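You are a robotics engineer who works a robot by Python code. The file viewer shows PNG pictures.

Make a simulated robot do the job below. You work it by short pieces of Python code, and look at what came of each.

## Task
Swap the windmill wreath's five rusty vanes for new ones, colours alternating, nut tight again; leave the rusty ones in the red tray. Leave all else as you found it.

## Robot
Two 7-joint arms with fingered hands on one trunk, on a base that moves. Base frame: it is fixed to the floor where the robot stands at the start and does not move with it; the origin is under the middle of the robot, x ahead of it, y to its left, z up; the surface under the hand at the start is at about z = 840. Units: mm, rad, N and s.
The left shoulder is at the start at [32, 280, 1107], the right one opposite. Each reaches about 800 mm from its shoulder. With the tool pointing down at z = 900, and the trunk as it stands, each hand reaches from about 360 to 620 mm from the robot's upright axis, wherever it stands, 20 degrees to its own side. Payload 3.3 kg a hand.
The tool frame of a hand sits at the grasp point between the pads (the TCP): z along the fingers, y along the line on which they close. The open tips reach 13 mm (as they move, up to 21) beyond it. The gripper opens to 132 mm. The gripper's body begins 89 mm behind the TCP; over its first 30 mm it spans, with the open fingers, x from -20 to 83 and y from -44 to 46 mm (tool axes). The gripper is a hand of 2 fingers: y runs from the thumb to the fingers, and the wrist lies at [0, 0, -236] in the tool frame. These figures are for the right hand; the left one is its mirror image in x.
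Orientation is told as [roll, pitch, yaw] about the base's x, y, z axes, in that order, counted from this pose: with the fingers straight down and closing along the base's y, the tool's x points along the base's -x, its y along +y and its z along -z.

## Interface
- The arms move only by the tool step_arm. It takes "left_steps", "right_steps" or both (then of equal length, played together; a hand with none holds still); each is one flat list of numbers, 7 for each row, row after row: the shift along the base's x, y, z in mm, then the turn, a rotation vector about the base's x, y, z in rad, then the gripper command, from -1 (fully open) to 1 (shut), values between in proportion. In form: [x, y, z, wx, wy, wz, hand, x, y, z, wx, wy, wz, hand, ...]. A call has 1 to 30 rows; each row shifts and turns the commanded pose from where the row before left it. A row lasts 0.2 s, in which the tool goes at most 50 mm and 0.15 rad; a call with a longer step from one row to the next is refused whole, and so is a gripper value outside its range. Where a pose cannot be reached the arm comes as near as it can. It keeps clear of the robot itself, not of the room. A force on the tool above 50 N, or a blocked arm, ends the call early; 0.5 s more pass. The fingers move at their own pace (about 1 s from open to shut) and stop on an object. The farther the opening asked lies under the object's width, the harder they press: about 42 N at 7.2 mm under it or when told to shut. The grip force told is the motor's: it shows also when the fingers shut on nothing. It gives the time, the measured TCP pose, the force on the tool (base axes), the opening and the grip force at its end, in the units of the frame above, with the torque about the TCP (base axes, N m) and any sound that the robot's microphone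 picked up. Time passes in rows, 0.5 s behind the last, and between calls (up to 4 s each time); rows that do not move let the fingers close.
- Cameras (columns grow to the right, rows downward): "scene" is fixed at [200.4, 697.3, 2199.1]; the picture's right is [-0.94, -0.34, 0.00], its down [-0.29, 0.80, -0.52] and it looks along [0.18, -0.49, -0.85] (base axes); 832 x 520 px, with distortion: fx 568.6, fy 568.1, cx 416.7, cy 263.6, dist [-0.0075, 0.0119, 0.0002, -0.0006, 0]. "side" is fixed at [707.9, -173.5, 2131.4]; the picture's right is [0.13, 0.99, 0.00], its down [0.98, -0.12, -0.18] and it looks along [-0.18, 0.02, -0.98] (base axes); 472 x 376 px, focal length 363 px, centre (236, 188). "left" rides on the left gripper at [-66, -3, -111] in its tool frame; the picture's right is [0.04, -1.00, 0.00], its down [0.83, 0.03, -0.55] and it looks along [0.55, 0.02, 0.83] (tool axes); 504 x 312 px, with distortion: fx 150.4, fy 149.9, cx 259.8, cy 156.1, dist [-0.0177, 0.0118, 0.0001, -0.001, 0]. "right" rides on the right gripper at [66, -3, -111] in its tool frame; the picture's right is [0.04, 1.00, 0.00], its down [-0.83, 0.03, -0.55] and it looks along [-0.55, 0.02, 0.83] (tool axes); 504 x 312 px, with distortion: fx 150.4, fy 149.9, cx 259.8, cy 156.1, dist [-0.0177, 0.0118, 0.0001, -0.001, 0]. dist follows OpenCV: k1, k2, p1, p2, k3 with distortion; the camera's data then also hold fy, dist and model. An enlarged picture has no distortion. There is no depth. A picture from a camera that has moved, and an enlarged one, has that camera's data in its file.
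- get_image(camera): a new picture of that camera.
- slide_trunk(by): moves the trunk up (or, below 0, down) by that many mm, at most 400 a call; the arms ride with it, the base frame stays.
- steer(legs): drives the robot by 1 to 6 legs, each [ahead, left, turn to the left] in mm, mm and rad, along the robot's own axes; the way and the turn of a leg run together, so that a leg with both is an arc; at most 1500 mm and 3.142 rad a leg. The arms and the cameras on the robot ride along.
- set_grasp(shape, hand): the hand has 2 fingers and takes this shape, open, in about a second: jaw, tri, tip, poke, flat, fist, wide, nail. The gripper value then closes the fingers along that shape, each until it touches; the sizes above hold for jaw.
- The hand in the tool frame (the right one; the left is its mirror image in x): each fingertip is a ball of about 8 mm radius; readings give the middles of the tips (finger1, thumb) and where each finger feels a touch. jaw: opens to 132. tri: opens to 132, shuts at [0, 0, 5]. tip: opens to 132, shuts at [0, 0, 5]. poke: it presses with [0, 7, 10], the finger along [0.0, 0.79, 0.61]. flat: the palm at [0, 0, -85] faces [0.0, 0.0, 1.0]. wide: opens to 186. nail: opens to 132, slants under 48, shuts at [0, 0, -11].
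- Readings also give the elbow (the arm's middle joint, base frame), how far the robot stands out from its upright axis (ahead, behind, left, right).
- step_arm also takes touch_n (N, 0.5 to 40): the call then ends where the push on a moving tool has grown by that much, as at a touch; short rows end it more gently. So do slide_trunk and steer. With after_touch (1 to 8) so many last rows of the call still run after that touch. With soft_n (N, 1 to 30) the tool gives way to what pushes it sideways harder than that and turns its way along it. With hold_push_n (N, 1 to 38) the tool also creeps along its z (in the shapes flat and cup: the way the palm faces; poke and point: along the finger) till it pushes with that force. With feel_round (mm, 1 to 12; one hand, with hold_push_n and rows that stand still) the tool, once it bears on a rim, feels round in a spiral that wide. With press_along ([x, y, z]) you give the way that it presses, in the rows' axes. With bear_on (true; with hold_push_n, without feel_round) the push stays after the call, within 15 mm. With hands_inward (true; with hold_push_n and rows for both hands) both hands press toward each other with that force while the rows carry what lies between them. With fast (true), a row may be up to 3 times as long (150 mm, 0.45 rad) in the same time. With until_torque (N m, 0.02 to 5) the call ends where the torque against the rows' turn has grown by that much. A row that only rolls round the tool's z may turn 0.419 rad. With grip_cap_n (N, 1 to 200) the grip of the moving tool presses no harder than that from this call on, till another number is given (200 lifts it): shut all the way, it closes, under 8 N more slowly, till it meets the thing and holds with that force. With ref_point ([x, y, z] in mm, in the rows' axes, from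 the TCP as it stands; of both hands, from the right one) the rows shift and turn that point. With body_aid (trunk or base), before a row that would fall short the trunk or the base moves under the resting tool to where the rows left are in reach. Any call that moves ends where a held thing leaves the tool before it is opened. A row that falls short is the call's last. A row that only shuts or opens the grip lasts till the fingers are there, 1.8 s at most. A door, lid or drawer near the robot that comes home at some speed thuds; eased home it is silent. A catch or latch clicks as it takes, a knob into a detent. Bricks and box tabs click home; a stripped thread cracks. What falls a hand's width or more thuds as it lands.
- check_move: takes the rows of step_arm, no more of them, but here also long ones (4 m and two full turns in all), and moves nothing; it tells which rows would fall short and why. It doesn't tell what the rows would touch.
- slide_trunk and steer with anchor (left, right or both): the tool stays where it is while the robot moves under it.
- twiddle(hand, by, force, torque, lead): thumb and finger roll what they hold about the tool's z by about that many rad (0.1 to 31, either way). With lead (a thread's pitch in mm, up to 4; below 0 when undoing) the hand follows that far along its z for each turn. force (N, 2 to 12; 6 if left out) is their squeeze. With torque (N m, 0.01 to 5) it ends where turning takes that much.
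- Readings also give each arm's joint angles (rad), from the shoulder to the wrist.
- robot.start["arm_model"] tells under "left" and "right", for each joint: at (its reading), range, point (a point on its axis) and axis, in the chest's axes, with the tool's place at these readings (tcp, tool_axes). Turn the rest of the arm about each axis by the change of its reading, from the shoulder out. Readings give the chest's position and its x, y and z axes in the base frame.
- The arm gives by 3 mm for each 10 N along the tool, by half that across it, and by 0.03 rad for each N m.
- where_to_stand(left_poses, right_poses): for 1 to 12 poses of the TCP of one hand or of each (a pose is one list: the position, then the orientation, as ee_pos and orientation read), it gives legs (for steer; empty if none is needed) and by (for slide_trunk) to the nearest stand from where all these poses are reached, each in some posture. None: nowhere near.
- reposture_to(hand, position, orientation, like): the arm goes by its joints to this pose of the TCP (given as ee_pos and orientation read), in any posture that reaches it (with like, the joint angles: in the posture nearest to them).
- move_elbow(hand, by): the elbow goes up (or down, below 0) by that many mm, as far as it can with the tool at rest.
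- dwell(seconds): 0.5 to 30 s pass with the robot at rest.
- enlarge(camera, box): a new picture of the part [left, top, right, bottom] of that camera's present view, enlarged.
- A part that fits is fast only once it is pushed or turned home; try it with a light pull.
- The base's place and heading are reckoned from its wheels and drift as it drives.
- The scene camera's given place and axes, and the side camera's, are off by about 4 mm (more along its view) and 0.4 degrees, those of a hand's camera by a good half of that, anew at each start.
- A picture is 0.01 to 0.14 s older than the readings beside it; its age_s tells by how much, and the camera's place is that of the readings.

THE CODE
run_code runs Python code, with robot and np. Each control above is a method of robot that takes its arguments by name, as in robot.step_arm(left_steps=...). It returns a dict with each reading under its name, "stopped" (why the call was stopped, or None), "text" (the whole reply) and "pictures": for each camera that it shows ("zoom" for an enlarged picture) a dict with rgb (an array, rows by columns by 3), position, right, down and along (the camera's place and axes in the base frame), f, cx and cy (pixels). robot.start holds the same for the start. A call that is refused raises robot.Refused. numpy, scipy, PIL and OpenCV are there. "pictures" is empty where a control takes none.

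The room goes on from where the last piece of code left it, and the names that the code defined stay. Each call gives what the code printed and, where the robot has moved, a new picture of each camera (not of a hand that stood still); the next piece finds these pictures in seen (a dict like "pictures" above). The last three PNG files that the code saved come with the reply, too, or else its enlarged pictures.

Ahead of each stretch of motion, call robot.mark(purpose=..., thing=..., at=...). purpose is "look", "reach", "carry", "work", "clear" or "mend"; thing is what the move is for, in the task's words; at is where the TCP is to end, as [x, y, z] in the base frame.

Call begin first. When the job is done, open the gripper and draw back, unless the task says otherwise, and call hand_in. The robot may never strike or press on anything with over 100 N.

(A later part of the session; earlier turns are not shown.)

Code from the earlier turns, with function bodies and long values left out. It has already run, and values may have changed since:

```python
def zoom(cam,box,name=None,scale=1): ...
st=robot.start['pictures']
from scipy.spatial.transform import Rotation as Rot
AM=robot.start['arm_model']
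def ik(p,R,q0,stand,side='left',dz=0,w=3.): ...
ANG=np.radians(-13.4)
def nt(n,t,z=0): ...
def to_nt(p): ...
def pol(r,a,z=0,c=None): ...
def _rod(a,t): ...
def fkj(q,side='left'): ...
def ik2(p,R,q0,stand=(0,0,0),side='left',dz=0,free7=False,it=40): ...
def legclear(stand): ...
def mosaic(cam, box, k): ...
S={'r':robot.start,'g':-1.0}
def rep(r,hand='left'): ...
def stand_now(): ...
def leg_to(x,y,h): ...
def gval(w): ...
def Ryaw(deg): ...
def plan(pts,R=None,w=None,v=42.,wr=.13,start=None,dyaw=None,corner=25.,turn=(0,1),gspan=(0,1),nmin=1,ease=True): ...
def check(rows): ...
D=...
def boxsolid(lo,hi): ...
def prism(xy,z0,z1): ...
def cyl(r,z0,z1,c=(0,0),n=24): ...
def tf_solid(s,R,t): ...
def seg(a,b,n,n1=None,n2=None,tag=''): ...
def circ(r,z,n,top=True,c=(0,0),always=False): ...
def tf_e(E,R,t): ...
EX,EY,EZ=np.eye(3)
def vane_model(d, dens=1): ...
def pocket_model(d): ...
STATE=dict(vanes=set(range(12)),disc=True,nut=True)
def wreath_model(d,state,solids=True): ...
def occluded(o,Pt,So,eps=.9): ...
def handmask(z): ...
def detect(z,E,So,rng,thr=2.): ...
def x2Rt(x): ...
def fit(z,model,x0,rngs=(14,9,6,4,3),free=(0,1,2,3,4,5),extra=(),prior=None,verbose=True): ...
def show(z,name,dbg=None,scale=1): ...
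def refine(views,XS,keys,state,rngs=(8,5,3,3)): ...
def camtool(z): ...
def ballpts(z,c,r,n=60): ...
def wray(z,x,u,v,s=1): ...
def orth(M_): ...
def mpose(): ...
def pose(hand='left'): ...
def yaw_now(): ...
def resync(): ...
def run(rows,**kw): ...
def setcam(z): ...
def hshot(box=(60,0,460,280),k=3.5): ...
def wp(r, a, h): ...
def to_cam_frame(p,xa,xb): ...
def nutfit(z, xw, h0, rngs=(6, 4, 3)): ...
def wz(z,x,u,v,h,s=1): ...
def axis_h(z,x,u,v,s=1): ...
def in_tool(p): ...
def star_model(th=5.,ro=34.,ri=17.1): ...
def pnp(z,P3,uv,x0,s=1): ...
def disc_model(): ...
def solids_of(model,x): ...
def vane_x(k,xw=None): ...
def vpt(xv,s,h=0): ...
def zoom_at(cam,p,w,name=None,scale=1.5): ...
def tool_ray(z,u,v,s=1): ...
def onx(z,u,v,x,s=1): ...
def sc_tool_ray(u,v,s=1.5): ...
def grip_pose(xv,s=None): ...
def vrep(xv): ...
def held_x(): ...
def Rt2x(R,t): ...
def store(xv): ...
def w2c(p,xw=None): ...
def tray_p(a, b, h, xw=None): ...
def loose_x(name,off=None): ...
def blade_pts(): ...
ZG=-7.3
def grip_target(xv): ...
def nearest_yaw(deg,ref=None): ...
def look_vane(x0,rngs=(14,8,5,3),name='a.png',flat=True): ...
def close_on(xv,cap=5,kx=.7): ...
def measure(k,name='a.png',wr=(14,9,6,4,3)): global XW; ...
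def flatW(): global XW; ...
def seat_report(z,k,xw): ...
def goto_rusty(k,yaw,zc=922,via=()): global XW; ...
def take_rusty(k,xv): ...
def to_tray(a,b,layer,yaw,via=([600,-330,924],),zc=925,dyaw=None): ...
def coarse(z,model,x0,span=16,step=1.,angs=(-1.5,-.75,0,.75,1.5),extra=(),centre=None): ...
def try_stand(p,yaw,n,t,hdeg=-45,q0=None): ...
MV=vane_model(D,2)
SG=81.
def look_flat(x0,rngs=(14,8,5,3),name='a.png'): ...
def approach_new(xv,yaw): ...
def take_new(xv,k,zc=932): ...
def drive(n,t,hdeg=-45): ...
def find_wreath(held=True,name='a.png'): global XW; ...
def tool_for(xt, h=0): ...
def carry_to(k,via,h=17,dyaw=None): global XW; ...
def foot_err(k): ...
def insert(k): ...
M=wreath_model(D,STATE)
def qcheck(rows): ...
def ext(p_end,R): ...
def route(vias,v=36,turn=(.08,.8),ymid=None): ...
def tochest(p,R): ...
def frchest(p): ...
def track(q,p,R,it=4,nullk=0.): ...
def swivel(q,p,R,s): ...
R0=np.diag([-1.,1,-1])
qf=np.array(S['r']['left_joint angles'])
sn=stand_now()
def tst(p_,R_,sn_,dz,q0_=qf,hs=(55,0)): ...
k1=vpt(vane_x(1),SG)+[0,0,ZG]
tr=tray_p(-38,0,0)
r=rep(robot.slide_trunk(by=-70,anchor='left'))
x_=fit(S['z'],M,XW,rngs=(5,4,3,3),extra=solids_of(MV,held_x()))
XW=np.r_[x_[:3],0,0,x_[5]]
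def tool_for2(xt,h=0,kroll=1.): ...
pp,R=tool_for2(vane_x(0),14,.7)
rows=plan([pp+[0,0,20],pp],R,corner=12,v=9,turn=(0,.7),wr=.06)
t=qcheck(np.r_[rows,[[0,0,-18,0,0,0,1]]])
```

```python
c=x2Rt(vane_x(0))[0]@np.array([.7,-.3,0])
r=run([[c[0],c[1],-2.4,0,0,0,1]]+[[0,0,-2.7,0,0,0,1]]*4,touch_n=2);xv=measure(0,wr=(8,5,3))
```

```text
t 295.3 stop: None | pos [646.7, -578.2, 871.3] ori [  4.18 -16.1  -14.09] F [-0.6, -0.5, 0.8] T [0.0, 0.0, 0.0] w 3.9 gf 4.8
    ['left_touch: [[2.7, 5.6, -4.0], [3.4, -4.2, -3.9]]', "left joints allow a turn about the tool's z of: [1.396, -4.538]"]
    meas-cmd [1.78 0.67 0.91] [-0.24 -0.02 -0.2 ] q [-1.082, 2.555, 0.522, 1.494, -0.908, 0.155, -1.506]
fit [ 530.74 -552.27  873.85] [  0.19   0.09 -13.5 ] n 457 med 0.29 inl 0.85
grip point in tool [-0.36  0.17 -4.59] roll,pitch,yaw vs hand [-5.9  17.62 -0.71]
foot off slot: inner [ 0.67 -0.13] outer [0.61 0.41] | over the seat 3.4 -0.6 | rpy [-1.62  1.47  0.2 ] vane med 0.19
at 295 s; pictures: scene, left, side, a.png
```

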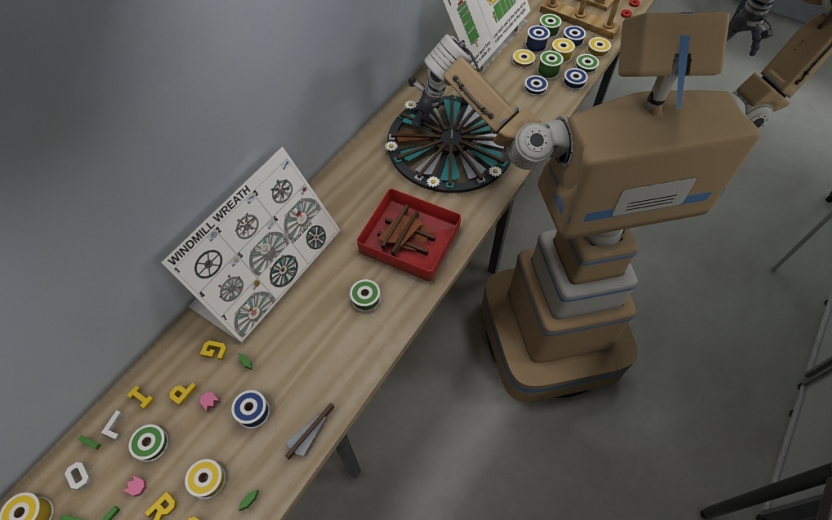

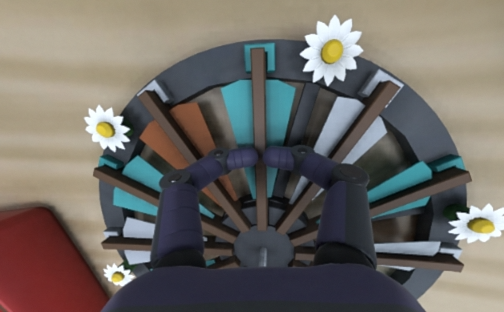

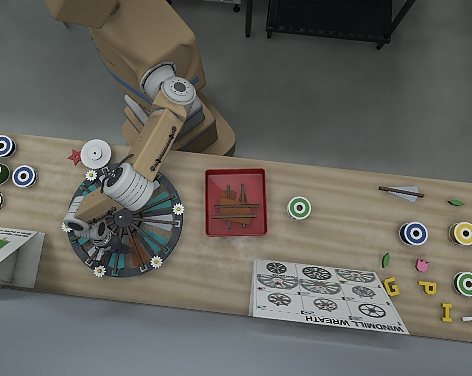

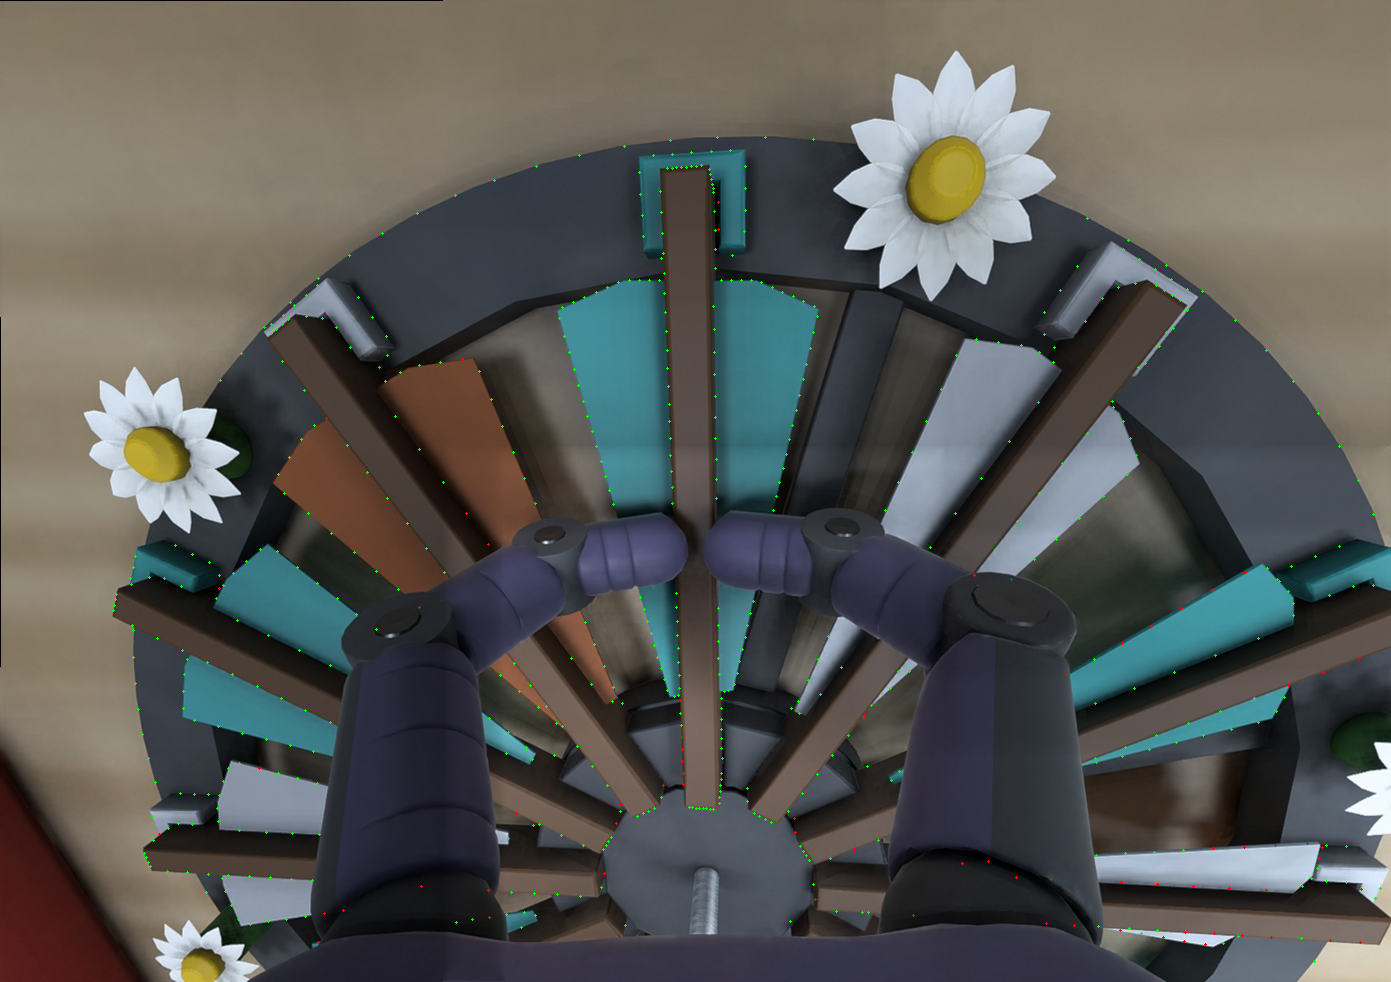

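```python
r=run([[0,0,-1.3,0,0,0,1]]*2,touch_n=2)
robot.mark(purpose='clear',thing='new vane',at=(S['cp']+[0,0,25]).tolist())
run([[0,0,0,0,0,0,gval(17)]])
z=hshot();S['z']=z
xv=fit(z,MV,vane_x(0),rngs=(8,5,4,3));d1=z['dbg'];XW=fit(z,M,XW,rngs=(8,5,3),extra=solids_of(MV,xv));show(z,'a.png',[d1,z['dbg']])
seat_report(z,0,XW)
STATE['vanes']=set(range(12)); M=wreath_model(D,STATE)
```

```text
t 296.4 stop: stopped in row 2 (left hand): the force on the tool changed by as much as was asked; the commanded pose now lies on the row's line, as far along as the tool got | pos [646.0, -578.8, 869.3] ori [  4.18 -16.1  -14.09] F [-0.7, -0.2, 1.3] T [0.02, -0.02, -0.01] w 4.1 gf 5.1
    ['left_touch: [[4.2, 5.7, -3.8], [0.7, -4.1, -4.1]]', "left joints allow a turn about the tool's z of: [1.396, -4.538]", "stopped in row 2 (left hand): the force on the tool changed by as much as was asked; the commanded pose now lies on the row's line, as far along as the tool got"]
t 297.4 stop: None | pos [646.2, -578.9, 869.0] ori [  4.18 -16.1  -14.09] F [0.4, -0.1, -0.9] T [-0.05, -0.05, 0.01] w 16.0 gf 0.0
    ['left_mean force: [-0.06, 0.11, 0.54]', "left joints allow a turn about the tool's z of: [1.396, -4.538]"]
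    meas-cmd [ 0.2 -0.1 -0.3] [0. 0. 0.] q [-1.087, 2.557, 0.52, 1.491, -0.902, 0.154, -1.504]
fit [ 565.86 -559.77  874.87] [ -0.52   0.51 -13.35] n 166 med 0.2 inl 0.95
fit [ 531.87 -551.31  874.72] [ -0.02   0.05 -13.69] n 442 med 0.26 inl 0.86
vane 0 inner [ 0.8  -0.18  0.17] outer [ 0.79  0.74 -0.73] rpy [-0.59  0.33  0.33] n 166 med 0.2
at 297 s; pictures: scene, left, side, a.png
```

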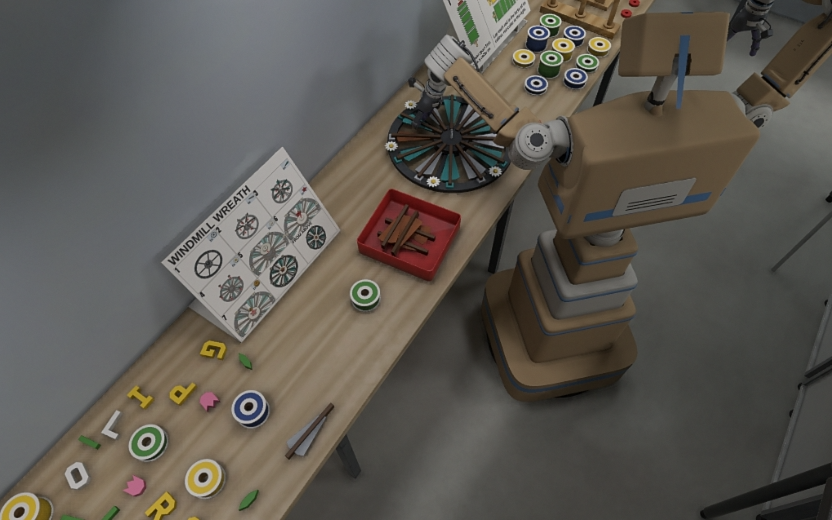

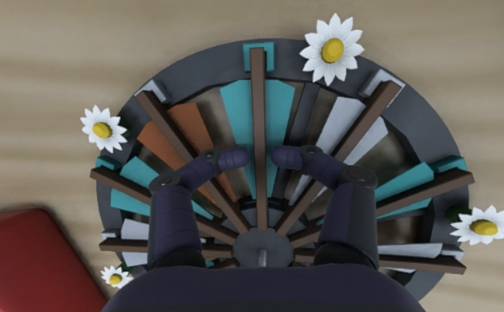

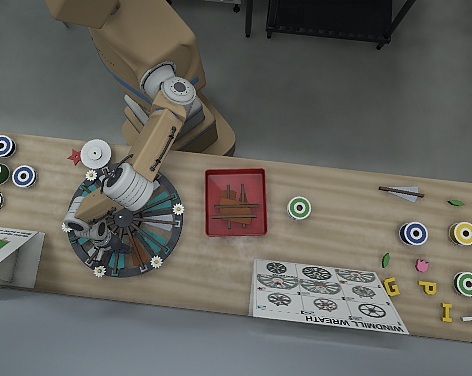

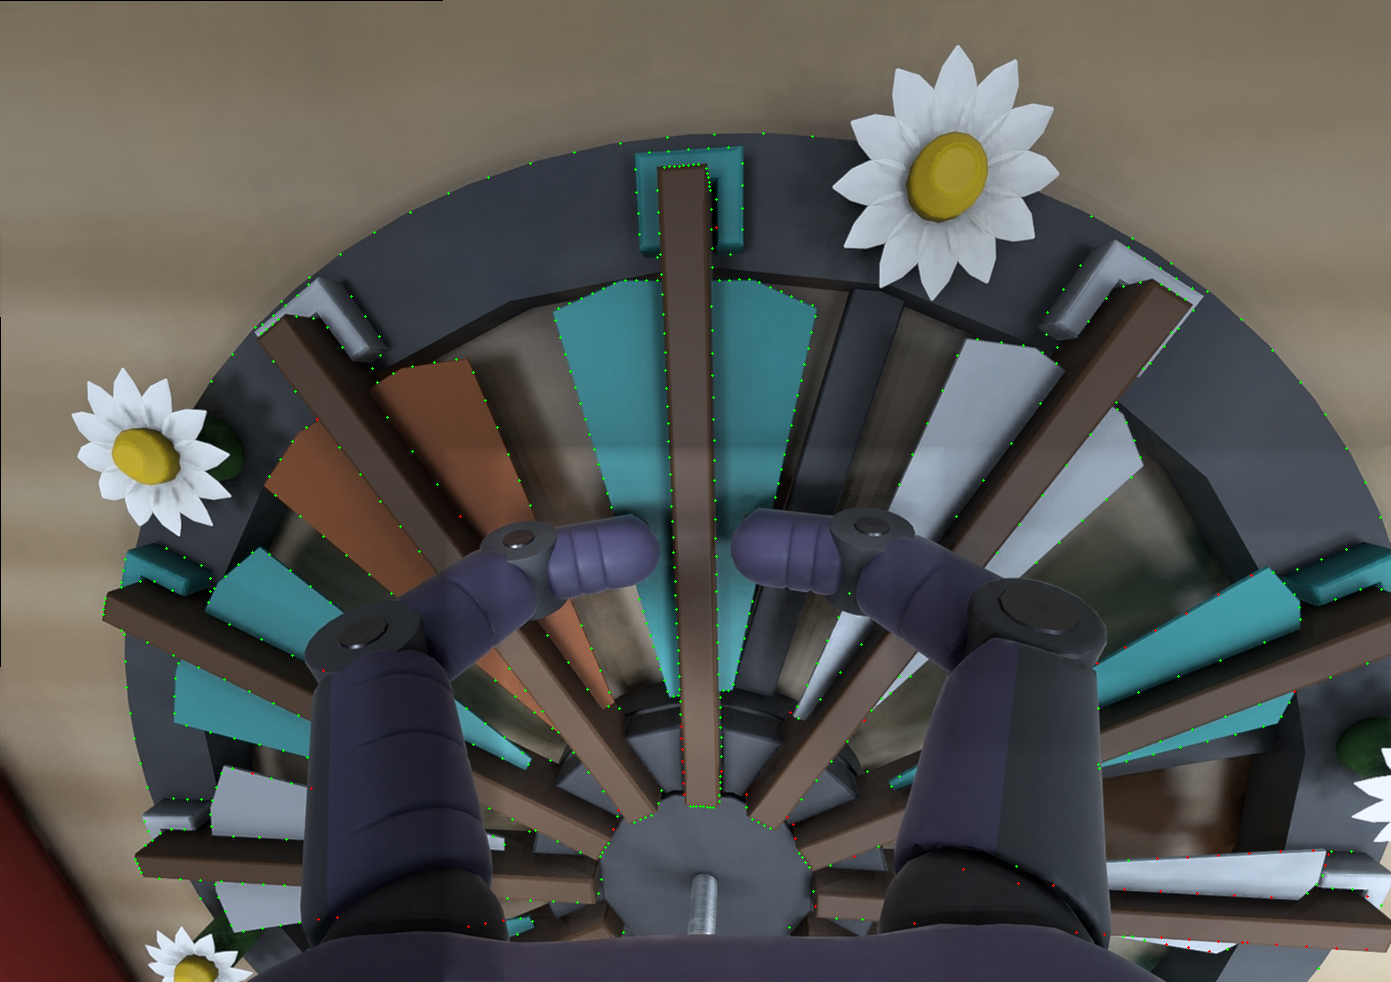

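```python
XW=np.r_[XW[:2],874.3,0,0,XW[5]]
qf=np.array(S['r']['left_joint angles'])
k1=vpt(vane_x(1),SG)+[0,0,ZG];Pn_=w2c(np.r_[-215.9,-138.3,0]);Ps_=w2c(np.r_[-204.5,-213.6,0]);print(k1,Pn_,Ps_,to_nt(Pn_),to_nt(Ps_),to_nt(XW[:3]),np.degrees(ANG))
need=[('k1',k1,16.7),('k1h',k1+[0,0,58],16.7),('hub',[XW[0],XW[1],881],61.7),('hubh',[XW[0],XW[1],935],61.7),('disc',[Pn_[0],Pn_[1],853],35),('disch',[Pn_[0],Pn_[1],930],35),('star',[Ps_[0],Ps_[1],841],58.5),('starh',[Ps_[0],Ps_[1],930],58.5)]
res=[]
for hd in (-60,-70,-80,-90):
  for n_ in (-280,-320,-360,-400):
    for t_ in (-250,-300,-350,-400,-450,-500):
        s_=nt(n_,t_);sn_=(s_[0],s_[1],ANG+np.radians(hd));ms=[]
        for nm,p_,y_ in need:
            q_,e_,m_=ik2(np.array(p_,float),Ryaw(y_),qf,sn_,dz=77,it=30);ms.append(min(m_,(q_[3]-.3)/3) if e_<1 and q_[1]>1.57 else -e_/100)
        res.append((min(ms),hd,n_,t_,np.round(ms,2),round(legclear(sn_))))
for r_ in sorted(res,key=lambda r:-r[0])[:14]: print(r_)
```

```text
[ 642.46 -518.95  867.  ] [ 289.37 -634.58  874.3 ] [ 282.62 -710.44  874.3 ] [  48.56 -550.25] [  59.57 -625.6 ] [ 265.15 -413.04] -13.4
(np.float64(0.12283080811763014), -70, -400, -400, array([0.21, 0.23, 0.45, 0.46, 0.29, 0.22, 0.12, 0.18]), 166)
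(np.float64(0.09607358899846252), -60, -400, -500, array([0.21, 0.19, 0.43, 0.44, 0.17, 0.1 , 0.14, 0.21]), 153)
(np.float64(0.03255284086518584), -60, -400, -450, array([0.22, 0.21, 0.42, 0.43, 0.2 , 0.26, 0.03, 0.07]), 152)
(np.float64(0.023262939837787933), -70, -400, -350, array([0.23, 0.22, 0.42, 0.43, 0.19, 0.24, 0.02, 0.05]), 176)
(np.float64(0.011240855936041294), -80, -400, -250, array([0.22, 0.21, 0.4 , 0.41, 0.18, 0.23, 0.01, 0.03]), 218)
(np.float64(0.0), -60, -360, -450, array([0.29, 0.31, 0.49, 0.45, 0.15, 0.14, 0.  , 0.02]), 112)
(np.float64(0.0), -70, -360, -350, array([0.32, 0.33, 0.49, 0.45, 0.14, 0.18, 0.  , 0.01]), 138)
(np.float64(-0.022664865130713106), -80, -360, -250, array([ 0.31,  0.32,  0.47,  0.46,  0.15,  0.18, -0.02,  0.  ]), 182)
(np.float64(-0.049371197512923286), -60, -360, -500, array([ 0.29,  0.3 ,  0.5 ,  0.45,  0.05, -0.05,  0.1 ,  0.16]), 113)
(np.float64(-0.1252853783051546), -80, -320, -250, array([ 0.4 ,  0.41,  0.5 ,  0.45,  0.08,  0.11, -0.13,  0.  ]), 148)
(np.float64(-0.12939174858771268), -60, -320, -450, array([ 0.39,  0.4 ,  0.5 ,  0.44,  0.04,  0.04, -0.13,  0.  ]), 72)
(np.float64(-0.1380340440012494), -70, -320, -350, array([ 0.41,  0.42,  0.5 ,  0.44,  0.05,  0.1 , -0.14,  0.  ]), 100)
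(np.float64(-0.17418827858153388), -60, -400, -400, array([ 0.12,  0.21,  0.4 ,  0.39,  0.09,  0.13, -0.17,  0.  ]), 160)
(np.float64(-0.22854356437946716), -70, -400, -300, array([ 0.2 ,  0.21,  0.39,  0.39,  0.08,  0.11, -0.23, -0.15]), 193)
at 297 s; pictures: none, as the robot has not moved
```

```python
def floorpt(cam,u,v,z=0):
    c=st[cam];d=np.array(c['right'])*(u-c['cx'])/c['f']+np.array(c['down'])*(v-c['cy'])/c['f']+np.array(c['along']);p=np.array(c['position']);return p+d*(z-p[2])/d[2]
for nm,cam,u,v in [('cart leg L','side',269,37),('cart leg R','side',381,47),('board leg','side',248,36),('tripod side','side',67,27),('tripod scene','scene',775,270),('tripod far','scene',590,130),('cart scene','scene',706,512),('far leg','scene',728,35),('board scene','scene',795,410)]:
    P_=floorpt(cam,u,v);print(nm,P_.round(0),to_nt(P_).round(0))
z=zoom('scene',[560,0,832,520],'a.png');z=zoom('side',[0,0,472,140],'b.png')
pic=robot.get_image(camera='right')['pictures']['right']
```

```text
cart leg L [-639.  214.    0.] [-1051.    60.]
cart leg R [-478.  917.    0.] [-1058.   781.]
board leg [-664.   80.    0.] [-1044.   -76.]
tripod side [ -877. -1078.     0.] [ -983. -1251.]
tripod scene [ -873. -1076.     0.] [ -980. -1249.]
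tripod far [   73. -1648.     0.] [   73. -1586.]
cart scene [-672.   66.    0.] [-1049.   -91.]
far leg [ -556. -2702.     0.] [ -295. -2757.]
board scene [-966. -432.    0.] [-1220.  -645.]
at 297 s; pictures: a.png, b.png
```

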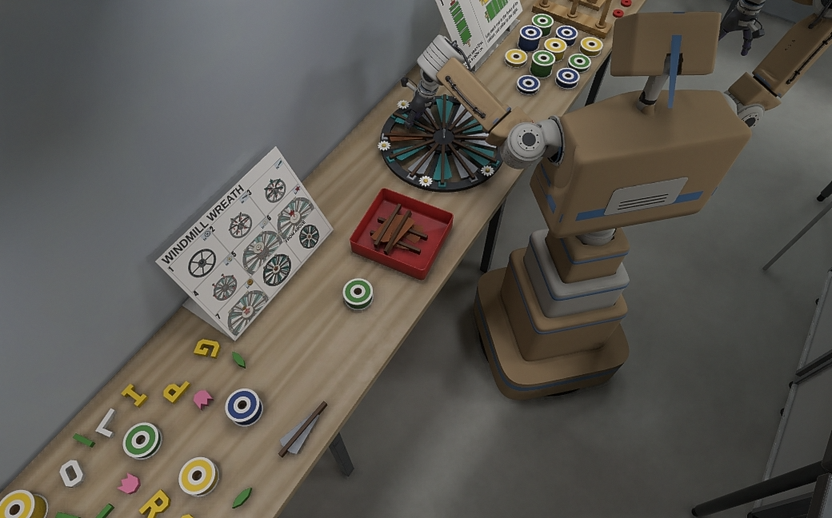

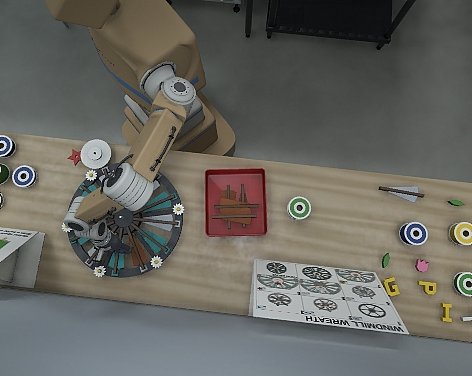

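```python
print(np.array(AM['left']['axis']).round(2),np.array(AM['left']['point']).round(0),AM['left']['at'])
def stand_of(n_,t_,hd): s_=nt(n_,t_);return (s_[0],s_[1],ANG+np.radians(hd))
for stn in [(-392,-420,-70),(-400,-480,-62)]:
  print(stn)
  for nm,p_,y_ in need:
    q_,e_,m_=ik2(np.array(p_,float),Ryaw(y_),qf,stand_of(*stn),dz=77,it=60);print('  ',nm,q_.round(2),round(e_,1),round(m_,2))
tr=tray_p(-38,0,0);tr[2]=873;print(tr,to_nt(tr))
rows=plan([S['cp']*[1,1,0]+[0,0,895],k1*[1,1,0]+[0,0,895],k1],Ryaw(16.7),corner=24,turn=(.12,.8),v=60,wr=.3)
print(qcheck(rows))
for via in ([675,-330,925],[620,-330,925]):
    r2=plan([k1*[1,1,0]+[0,0,925],via,tr*[1,1,0]+[0,0,924],tr],Ryaw(84.6),start=(k1,Ryaw(16.7)),corner=28,turn=(.08,.8),v=45)
    print(via,qcheck(np.r_[rows,r2]))
```

```text
[[-0.   -1.    0.  ]
 [-0.98  0.    0.18]
 [-0.17  0.26 -0.95]
 [ 0.84  0.54 -0.  ]
 [-0.05  0.06 -1.  ]
 [ 0.53  0.85  0.03]
 [-0.06  0.    1.  ]] [[ 17. 216.   0.]
 [ 17. 282.   0.]
 [ 32. 260.  83.]
 [ 82. 183. 268.]
 [189.  15. 280.]
 [249. -22. 275.]
 [252. -23. 220.]] [2.95938, -0.26756, -2.16019, 1.33029, -0.44733, 1.44478, -1.01072]
(-392, -420, -70)
   k1 [-0.4   1.85 -0.33  1.02 -0.97  0.61 -1.73] 0.0 0.5
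   k1h [-0.24  1.99 -0.52  1.08 -0.97  0.73 -1.7 ] 0.0 0.5
   hub [ 0.12  1.96 -0.63  1.71 -0.97  0.32 -0.51] 0.0 0.5
   hubh [ 0.15  2.11 -0.61  1.74 -0.99  0.45 -0.5 ] 0.0 0.46
   disc [-0.83  2.2   0.45  2.31 -0.92 -0.05  0.06] 0.1 0.2
   disch [-0.5   2.2   0.45  2.38 -1.06  0.21  0.11] 0.1 0.13
   star [-1.    2.38  0.57  2.   -0.86  0.09  0.43] 0.1 0.15
   starh [-0.74  2.34  0.65  2.07 -1.06  0.3   0.44] 0.1 0.23
(-400, -480, -62)
   k1 [-0.78  2.03 -0.32  0.99 -0.52  0.83 -1.47] 0.1 0.37
   k1h [-0.66  2.04 -0.2   0.88 -0.95  0.85 -1.8 ] 0.0 0.5
   hub [-0.16  1.96 -0.35  1.61 -0.97  0.36 -0.62] 0.0 0.5
   hubh [-0.07  2.1  -0.41  1.64 -0.98  0.49 -0.61] 0.0 0.47
   disc [-0.84  2.22  0.47  2.32 -0.92 -0.05 -0.05] 0.1 0.19
   disch [-0.53  2.2   0.49  2.4  -1.06  0.21 -0.  ] 0.1 0.12
   star [-1.02  2.41  0.61  2.03 -0.87  0.07  0.35] 0.1 0.13
   starh [-0.77  2.37  0.69  2.1  -1.06  0.29  0.37] 0.1 0.2
[ 493.66 -155.43  873.  ] [136.24 -36.8 ]
every row is in reach
[675, -330, 925] every row is in reach
[620, -330, 925] every row is in reach
at 297 s; pictures: scene, side
```

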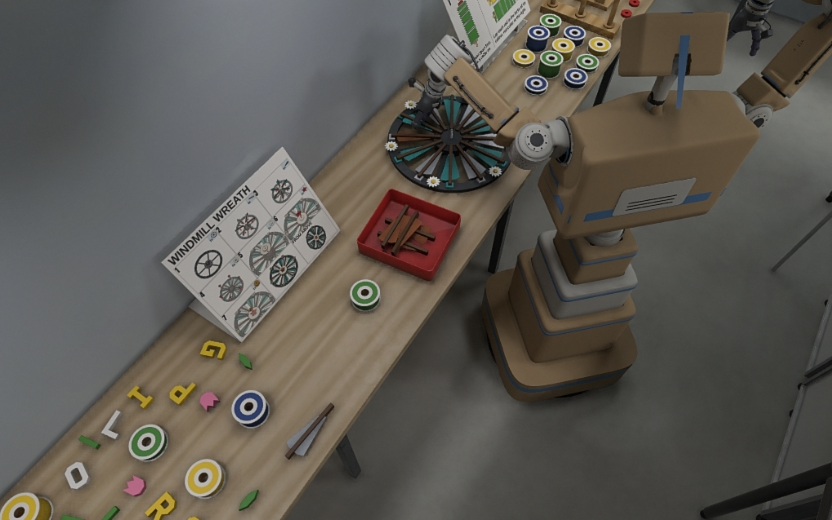

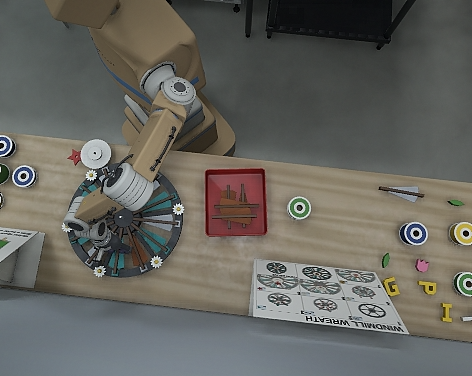

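```python
xv=goto_rusty(1,16.7,zc=897)
for k in (0,2,11): seat_report(S['z'],k,XW)
```

```text
check 9 every row is in reach
left fingertips at the last pose, as now bent (base frame): [[638.0, -503.0, 881.0], [647.0, -534.0, 882.0]]
t 299.5 stop: None | pos [642.9, -517.7, 868.7] ori [ 0.06  0.29 16.39] F [0.0, 0.5, -0.1] T [0.0, 0.02, -0.01] w 16.1 gf 0.1
    ["left joints allow a turn about the tool's z of: [1.92, -4.363]"]
    meas-cmd [ 0.61  0.67 -0.9 ] [-0.03  0.29  0.08] q [-1.061, 2.323, 0.565, 1.393, -0.984, 0.426, -1.293]
fit [ 531.65 -552.37  874.74] [ -0.09  -0.15 -13.68] n 734 med 0.38 inl 0.77
fit [ 564.5  -542.93  874.84] [-0.43  0.01 16.42] n 160 med 0.54 inl 0.66
grip point in tool [ 0.56 -1.57 -5.05] roll,pitch,yaw vs hand [-0.41  0.13  0.11]
vane 0 inner [ 0.73 -0.16  0.04] outer [ 0.73  0.16 -0.39] rpy [0.1  0.16 0.12] n 133 med 0.26
vane 2 inner [-0.08  0.42 -0.52] outer [-0.08 -0.02  0.1 ] rpy [-0.09 -0.23 -0.16] n 140 med 0.18
vane 11 inner [0.04 0.1  0.14] outer [ 0.04 -0.44 -0.09] rpy [-0.02  0.08 -0.2 ] n 105 med 0.23
at 300 s; pictures: scene, left, side, a.png
```

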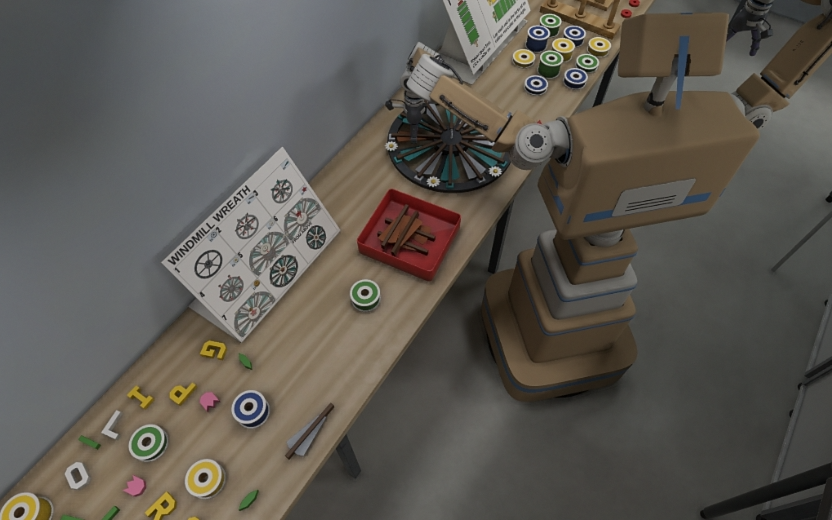

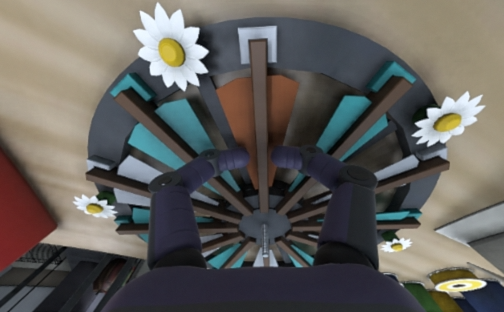

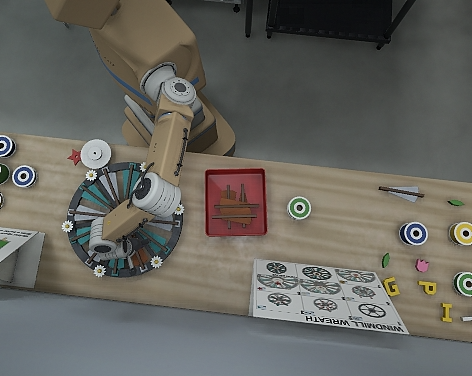

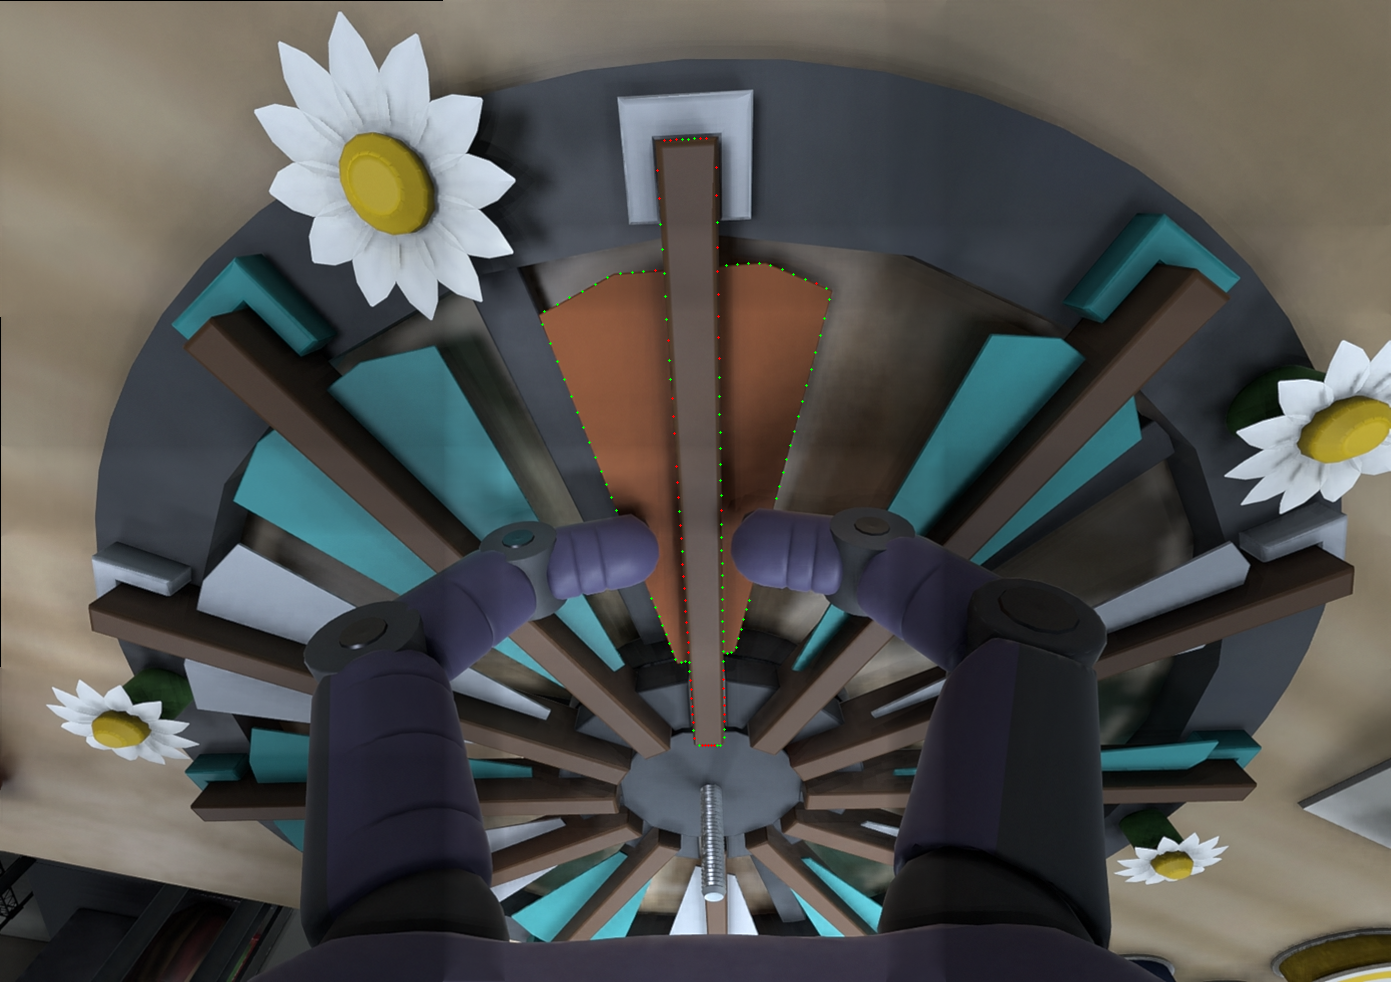

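```python
xv=take_rusty(1,xv); M=wreath_model(D,STATE); print(STATE, xv)
tr=tray_p(-38,0,0);tr[2]=873.3
for via in ([675,-330,927],[620,-330,927],[570,-330,927]):
  for v in (24,30,38):
    rows=plan([S['cp']*[1,1,0]+[0,0,928],via,tr*[1,1,0]+[0,0,926],tr+[0,0,4.5]],Ryaw(84.6),corner=28,turn=(.08,.8),v=v)
    print(via,v,len(rows),qcheck(rows[:30]))
```

```text
t 300.9 stop: None | pos [642.7, -518.4, 867.4] ori [ 0.06  0.29 16.39] F [0.8, -0.8, 0.1] T [-0.01, -0.02, 0.03] w 4.6 gf 4.9
    ['left_touch: [[0.2, 3.8, -4.2], [-0.4, -5.6, -4.5]]', "left joints allow a turn about the tool's z of: [1.92, -4.363]"]
    meas-cmd [ 0.51  1.01 -0.15] [-0.03  0.29  0.08] q [-1.068, 2.327, 0.567, 1.389, -0.981, 0.426, -1.292]
fit [ 564.75 -542.83  874.49] [-0.22  0.05 16.38] n 149 med 0.51 inl 0.69
grip point in tool [-0.1  -0.62 -6.78] roll,pitch,yaw vs hand [-0.2   0.11  0.07]
t 301.9 stop: None | pos [642.7, -519.0, 888.3] ori [ 0.06  0.29 16.39] F [0.2, 0.1, -0.6] T [0.03, -0.01, -0.03] w 3.9 gf 4.7
    ['left_touch: [[0.9, 3.9, -3.9], [0.2, -4.4, -3.6]]', "left joints allow a turn about the tool's z of: [1.92, -4.363]"]
    meas-cmd [0.51 0.41 0.75] [-0.03  0.29  0.08] q [-1.009, 2.33, 0.555, 1.401, -1.019, 0.454, -1.3]
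fit [ 564.72 -542.47  893.87] [-1.34 -0.57 16.25] n 165 med 0.27 inl 0.76
grip point in tool [-0.17 -0.46 -6.57] roll,pitch,yaw vs hand [-1.45 -0.18 -0.06]
{'vanes': {0, 2, 3, 4, 5, 6, 7, 8, 9, 10, 11}, 'disc': False, 'nut': False} [ 564.72 -542.47  893.87   -0.02   -0.01    0.28]
[675, -330, 927] 24 23 every row is in reach
[675, -330, 927] 30 19 every row is in reach
[675, -330, 927] 38 15 every row is in reach
[620, -330, 927] 24 22 every row is in reach
[620, -330, 927] 30 18 every row is in reach
[620, -330, 927] 38 15 every row is in reach
[570, -330, 927] 24 21 every row is in reach
[570, -330, 927] 30 18 every row is in reach
[570, -330, 927] 38 15 every row is in reach
at 302 s; pictures: scene, left, side, a.png
```

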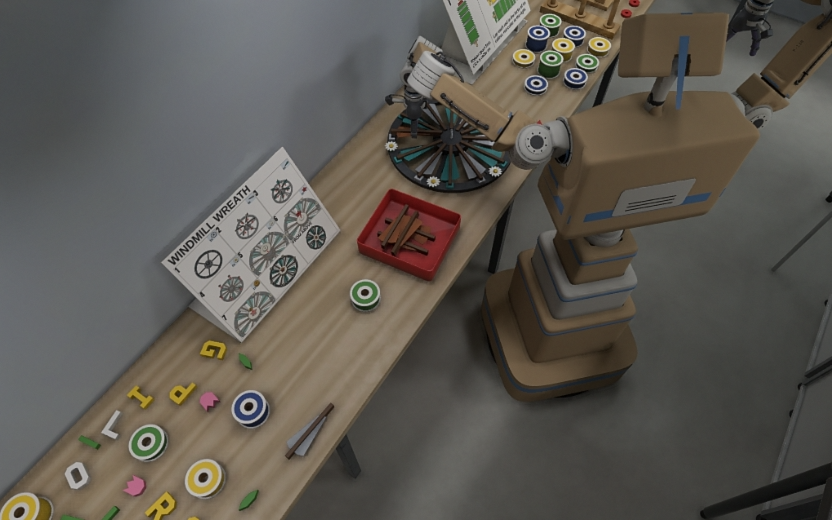

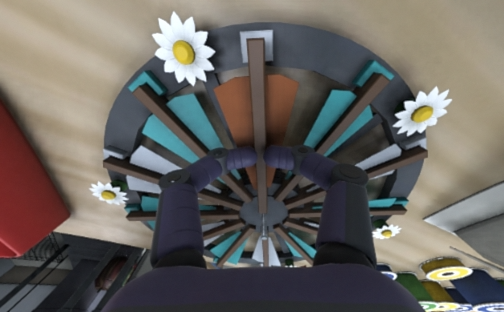

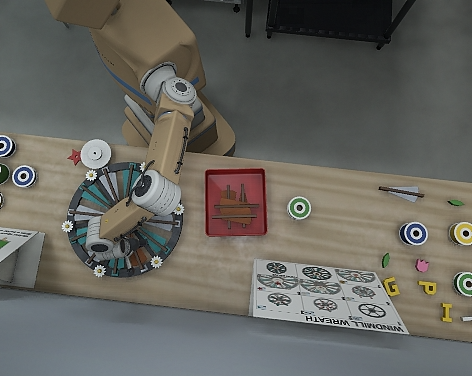

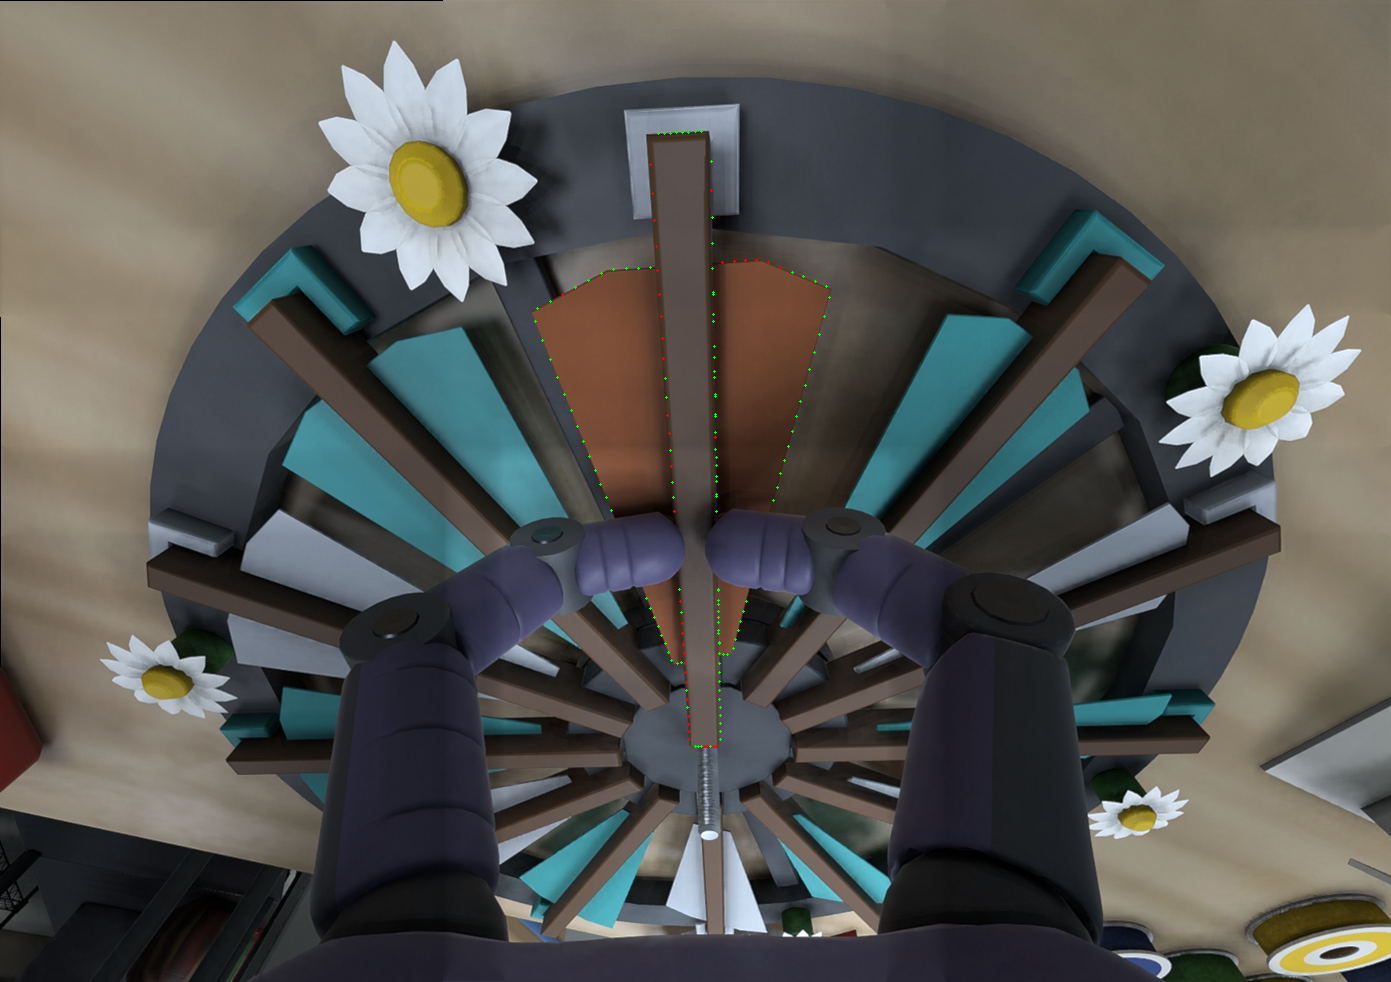

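```python
robot.mark(purpose='carry',thing='rusty vane',at=tr.tolist())
rows=plan([S['cp']*[1,1,0]+[0,0,930],[590,-330,930],tr*[1,1,0]+[0,0,928],tr+[0,0,26]],Ryaw(84.6),corner=28,turn=(.08,.85),v=25)
t=qcheck(rows);print(len(rows),t)
if 'every' in t:
    r=run(rows);z=hshot();xv=fit(z,MV,held_x(),rngs=(20,14,8,5,3));store(xv);vrep(xv);show(z,'a.png')
```

```text
20 every row is in reach
t 306.3 stop: None | pos [493.9, -154.7, 898.2] ori [ 0.46  0.   84.63] F [0.3, 0.2, -0.8] T [0.03, 0.0, -0.01] w 3.9 gf 5.0
    ['left_touch: [[-1.4, 3.8, -4.2], [-0.6, -6.2, -4.2]]', "left joints allow a turn about the tool's z of: [2.269, -3.665]"]
    meas-cmd [ 0.5  1.8 -1.1] [0.04 0.46 0.03] q [0.895, 2.429, -1.468, 2.337, -0.942, 0.12, -0.668]
fit [ 486.62 -236.61  905.77] [ 0.08  1.98 84.66] n 166 med 0.36 inl 0.81
grip point in tool [-0.6  -0.71 -6.33] roll,pitch,yaw vs hand [1.98 0.1  0.06]
at 306 s; pictures: scene, left, side, a.png
```

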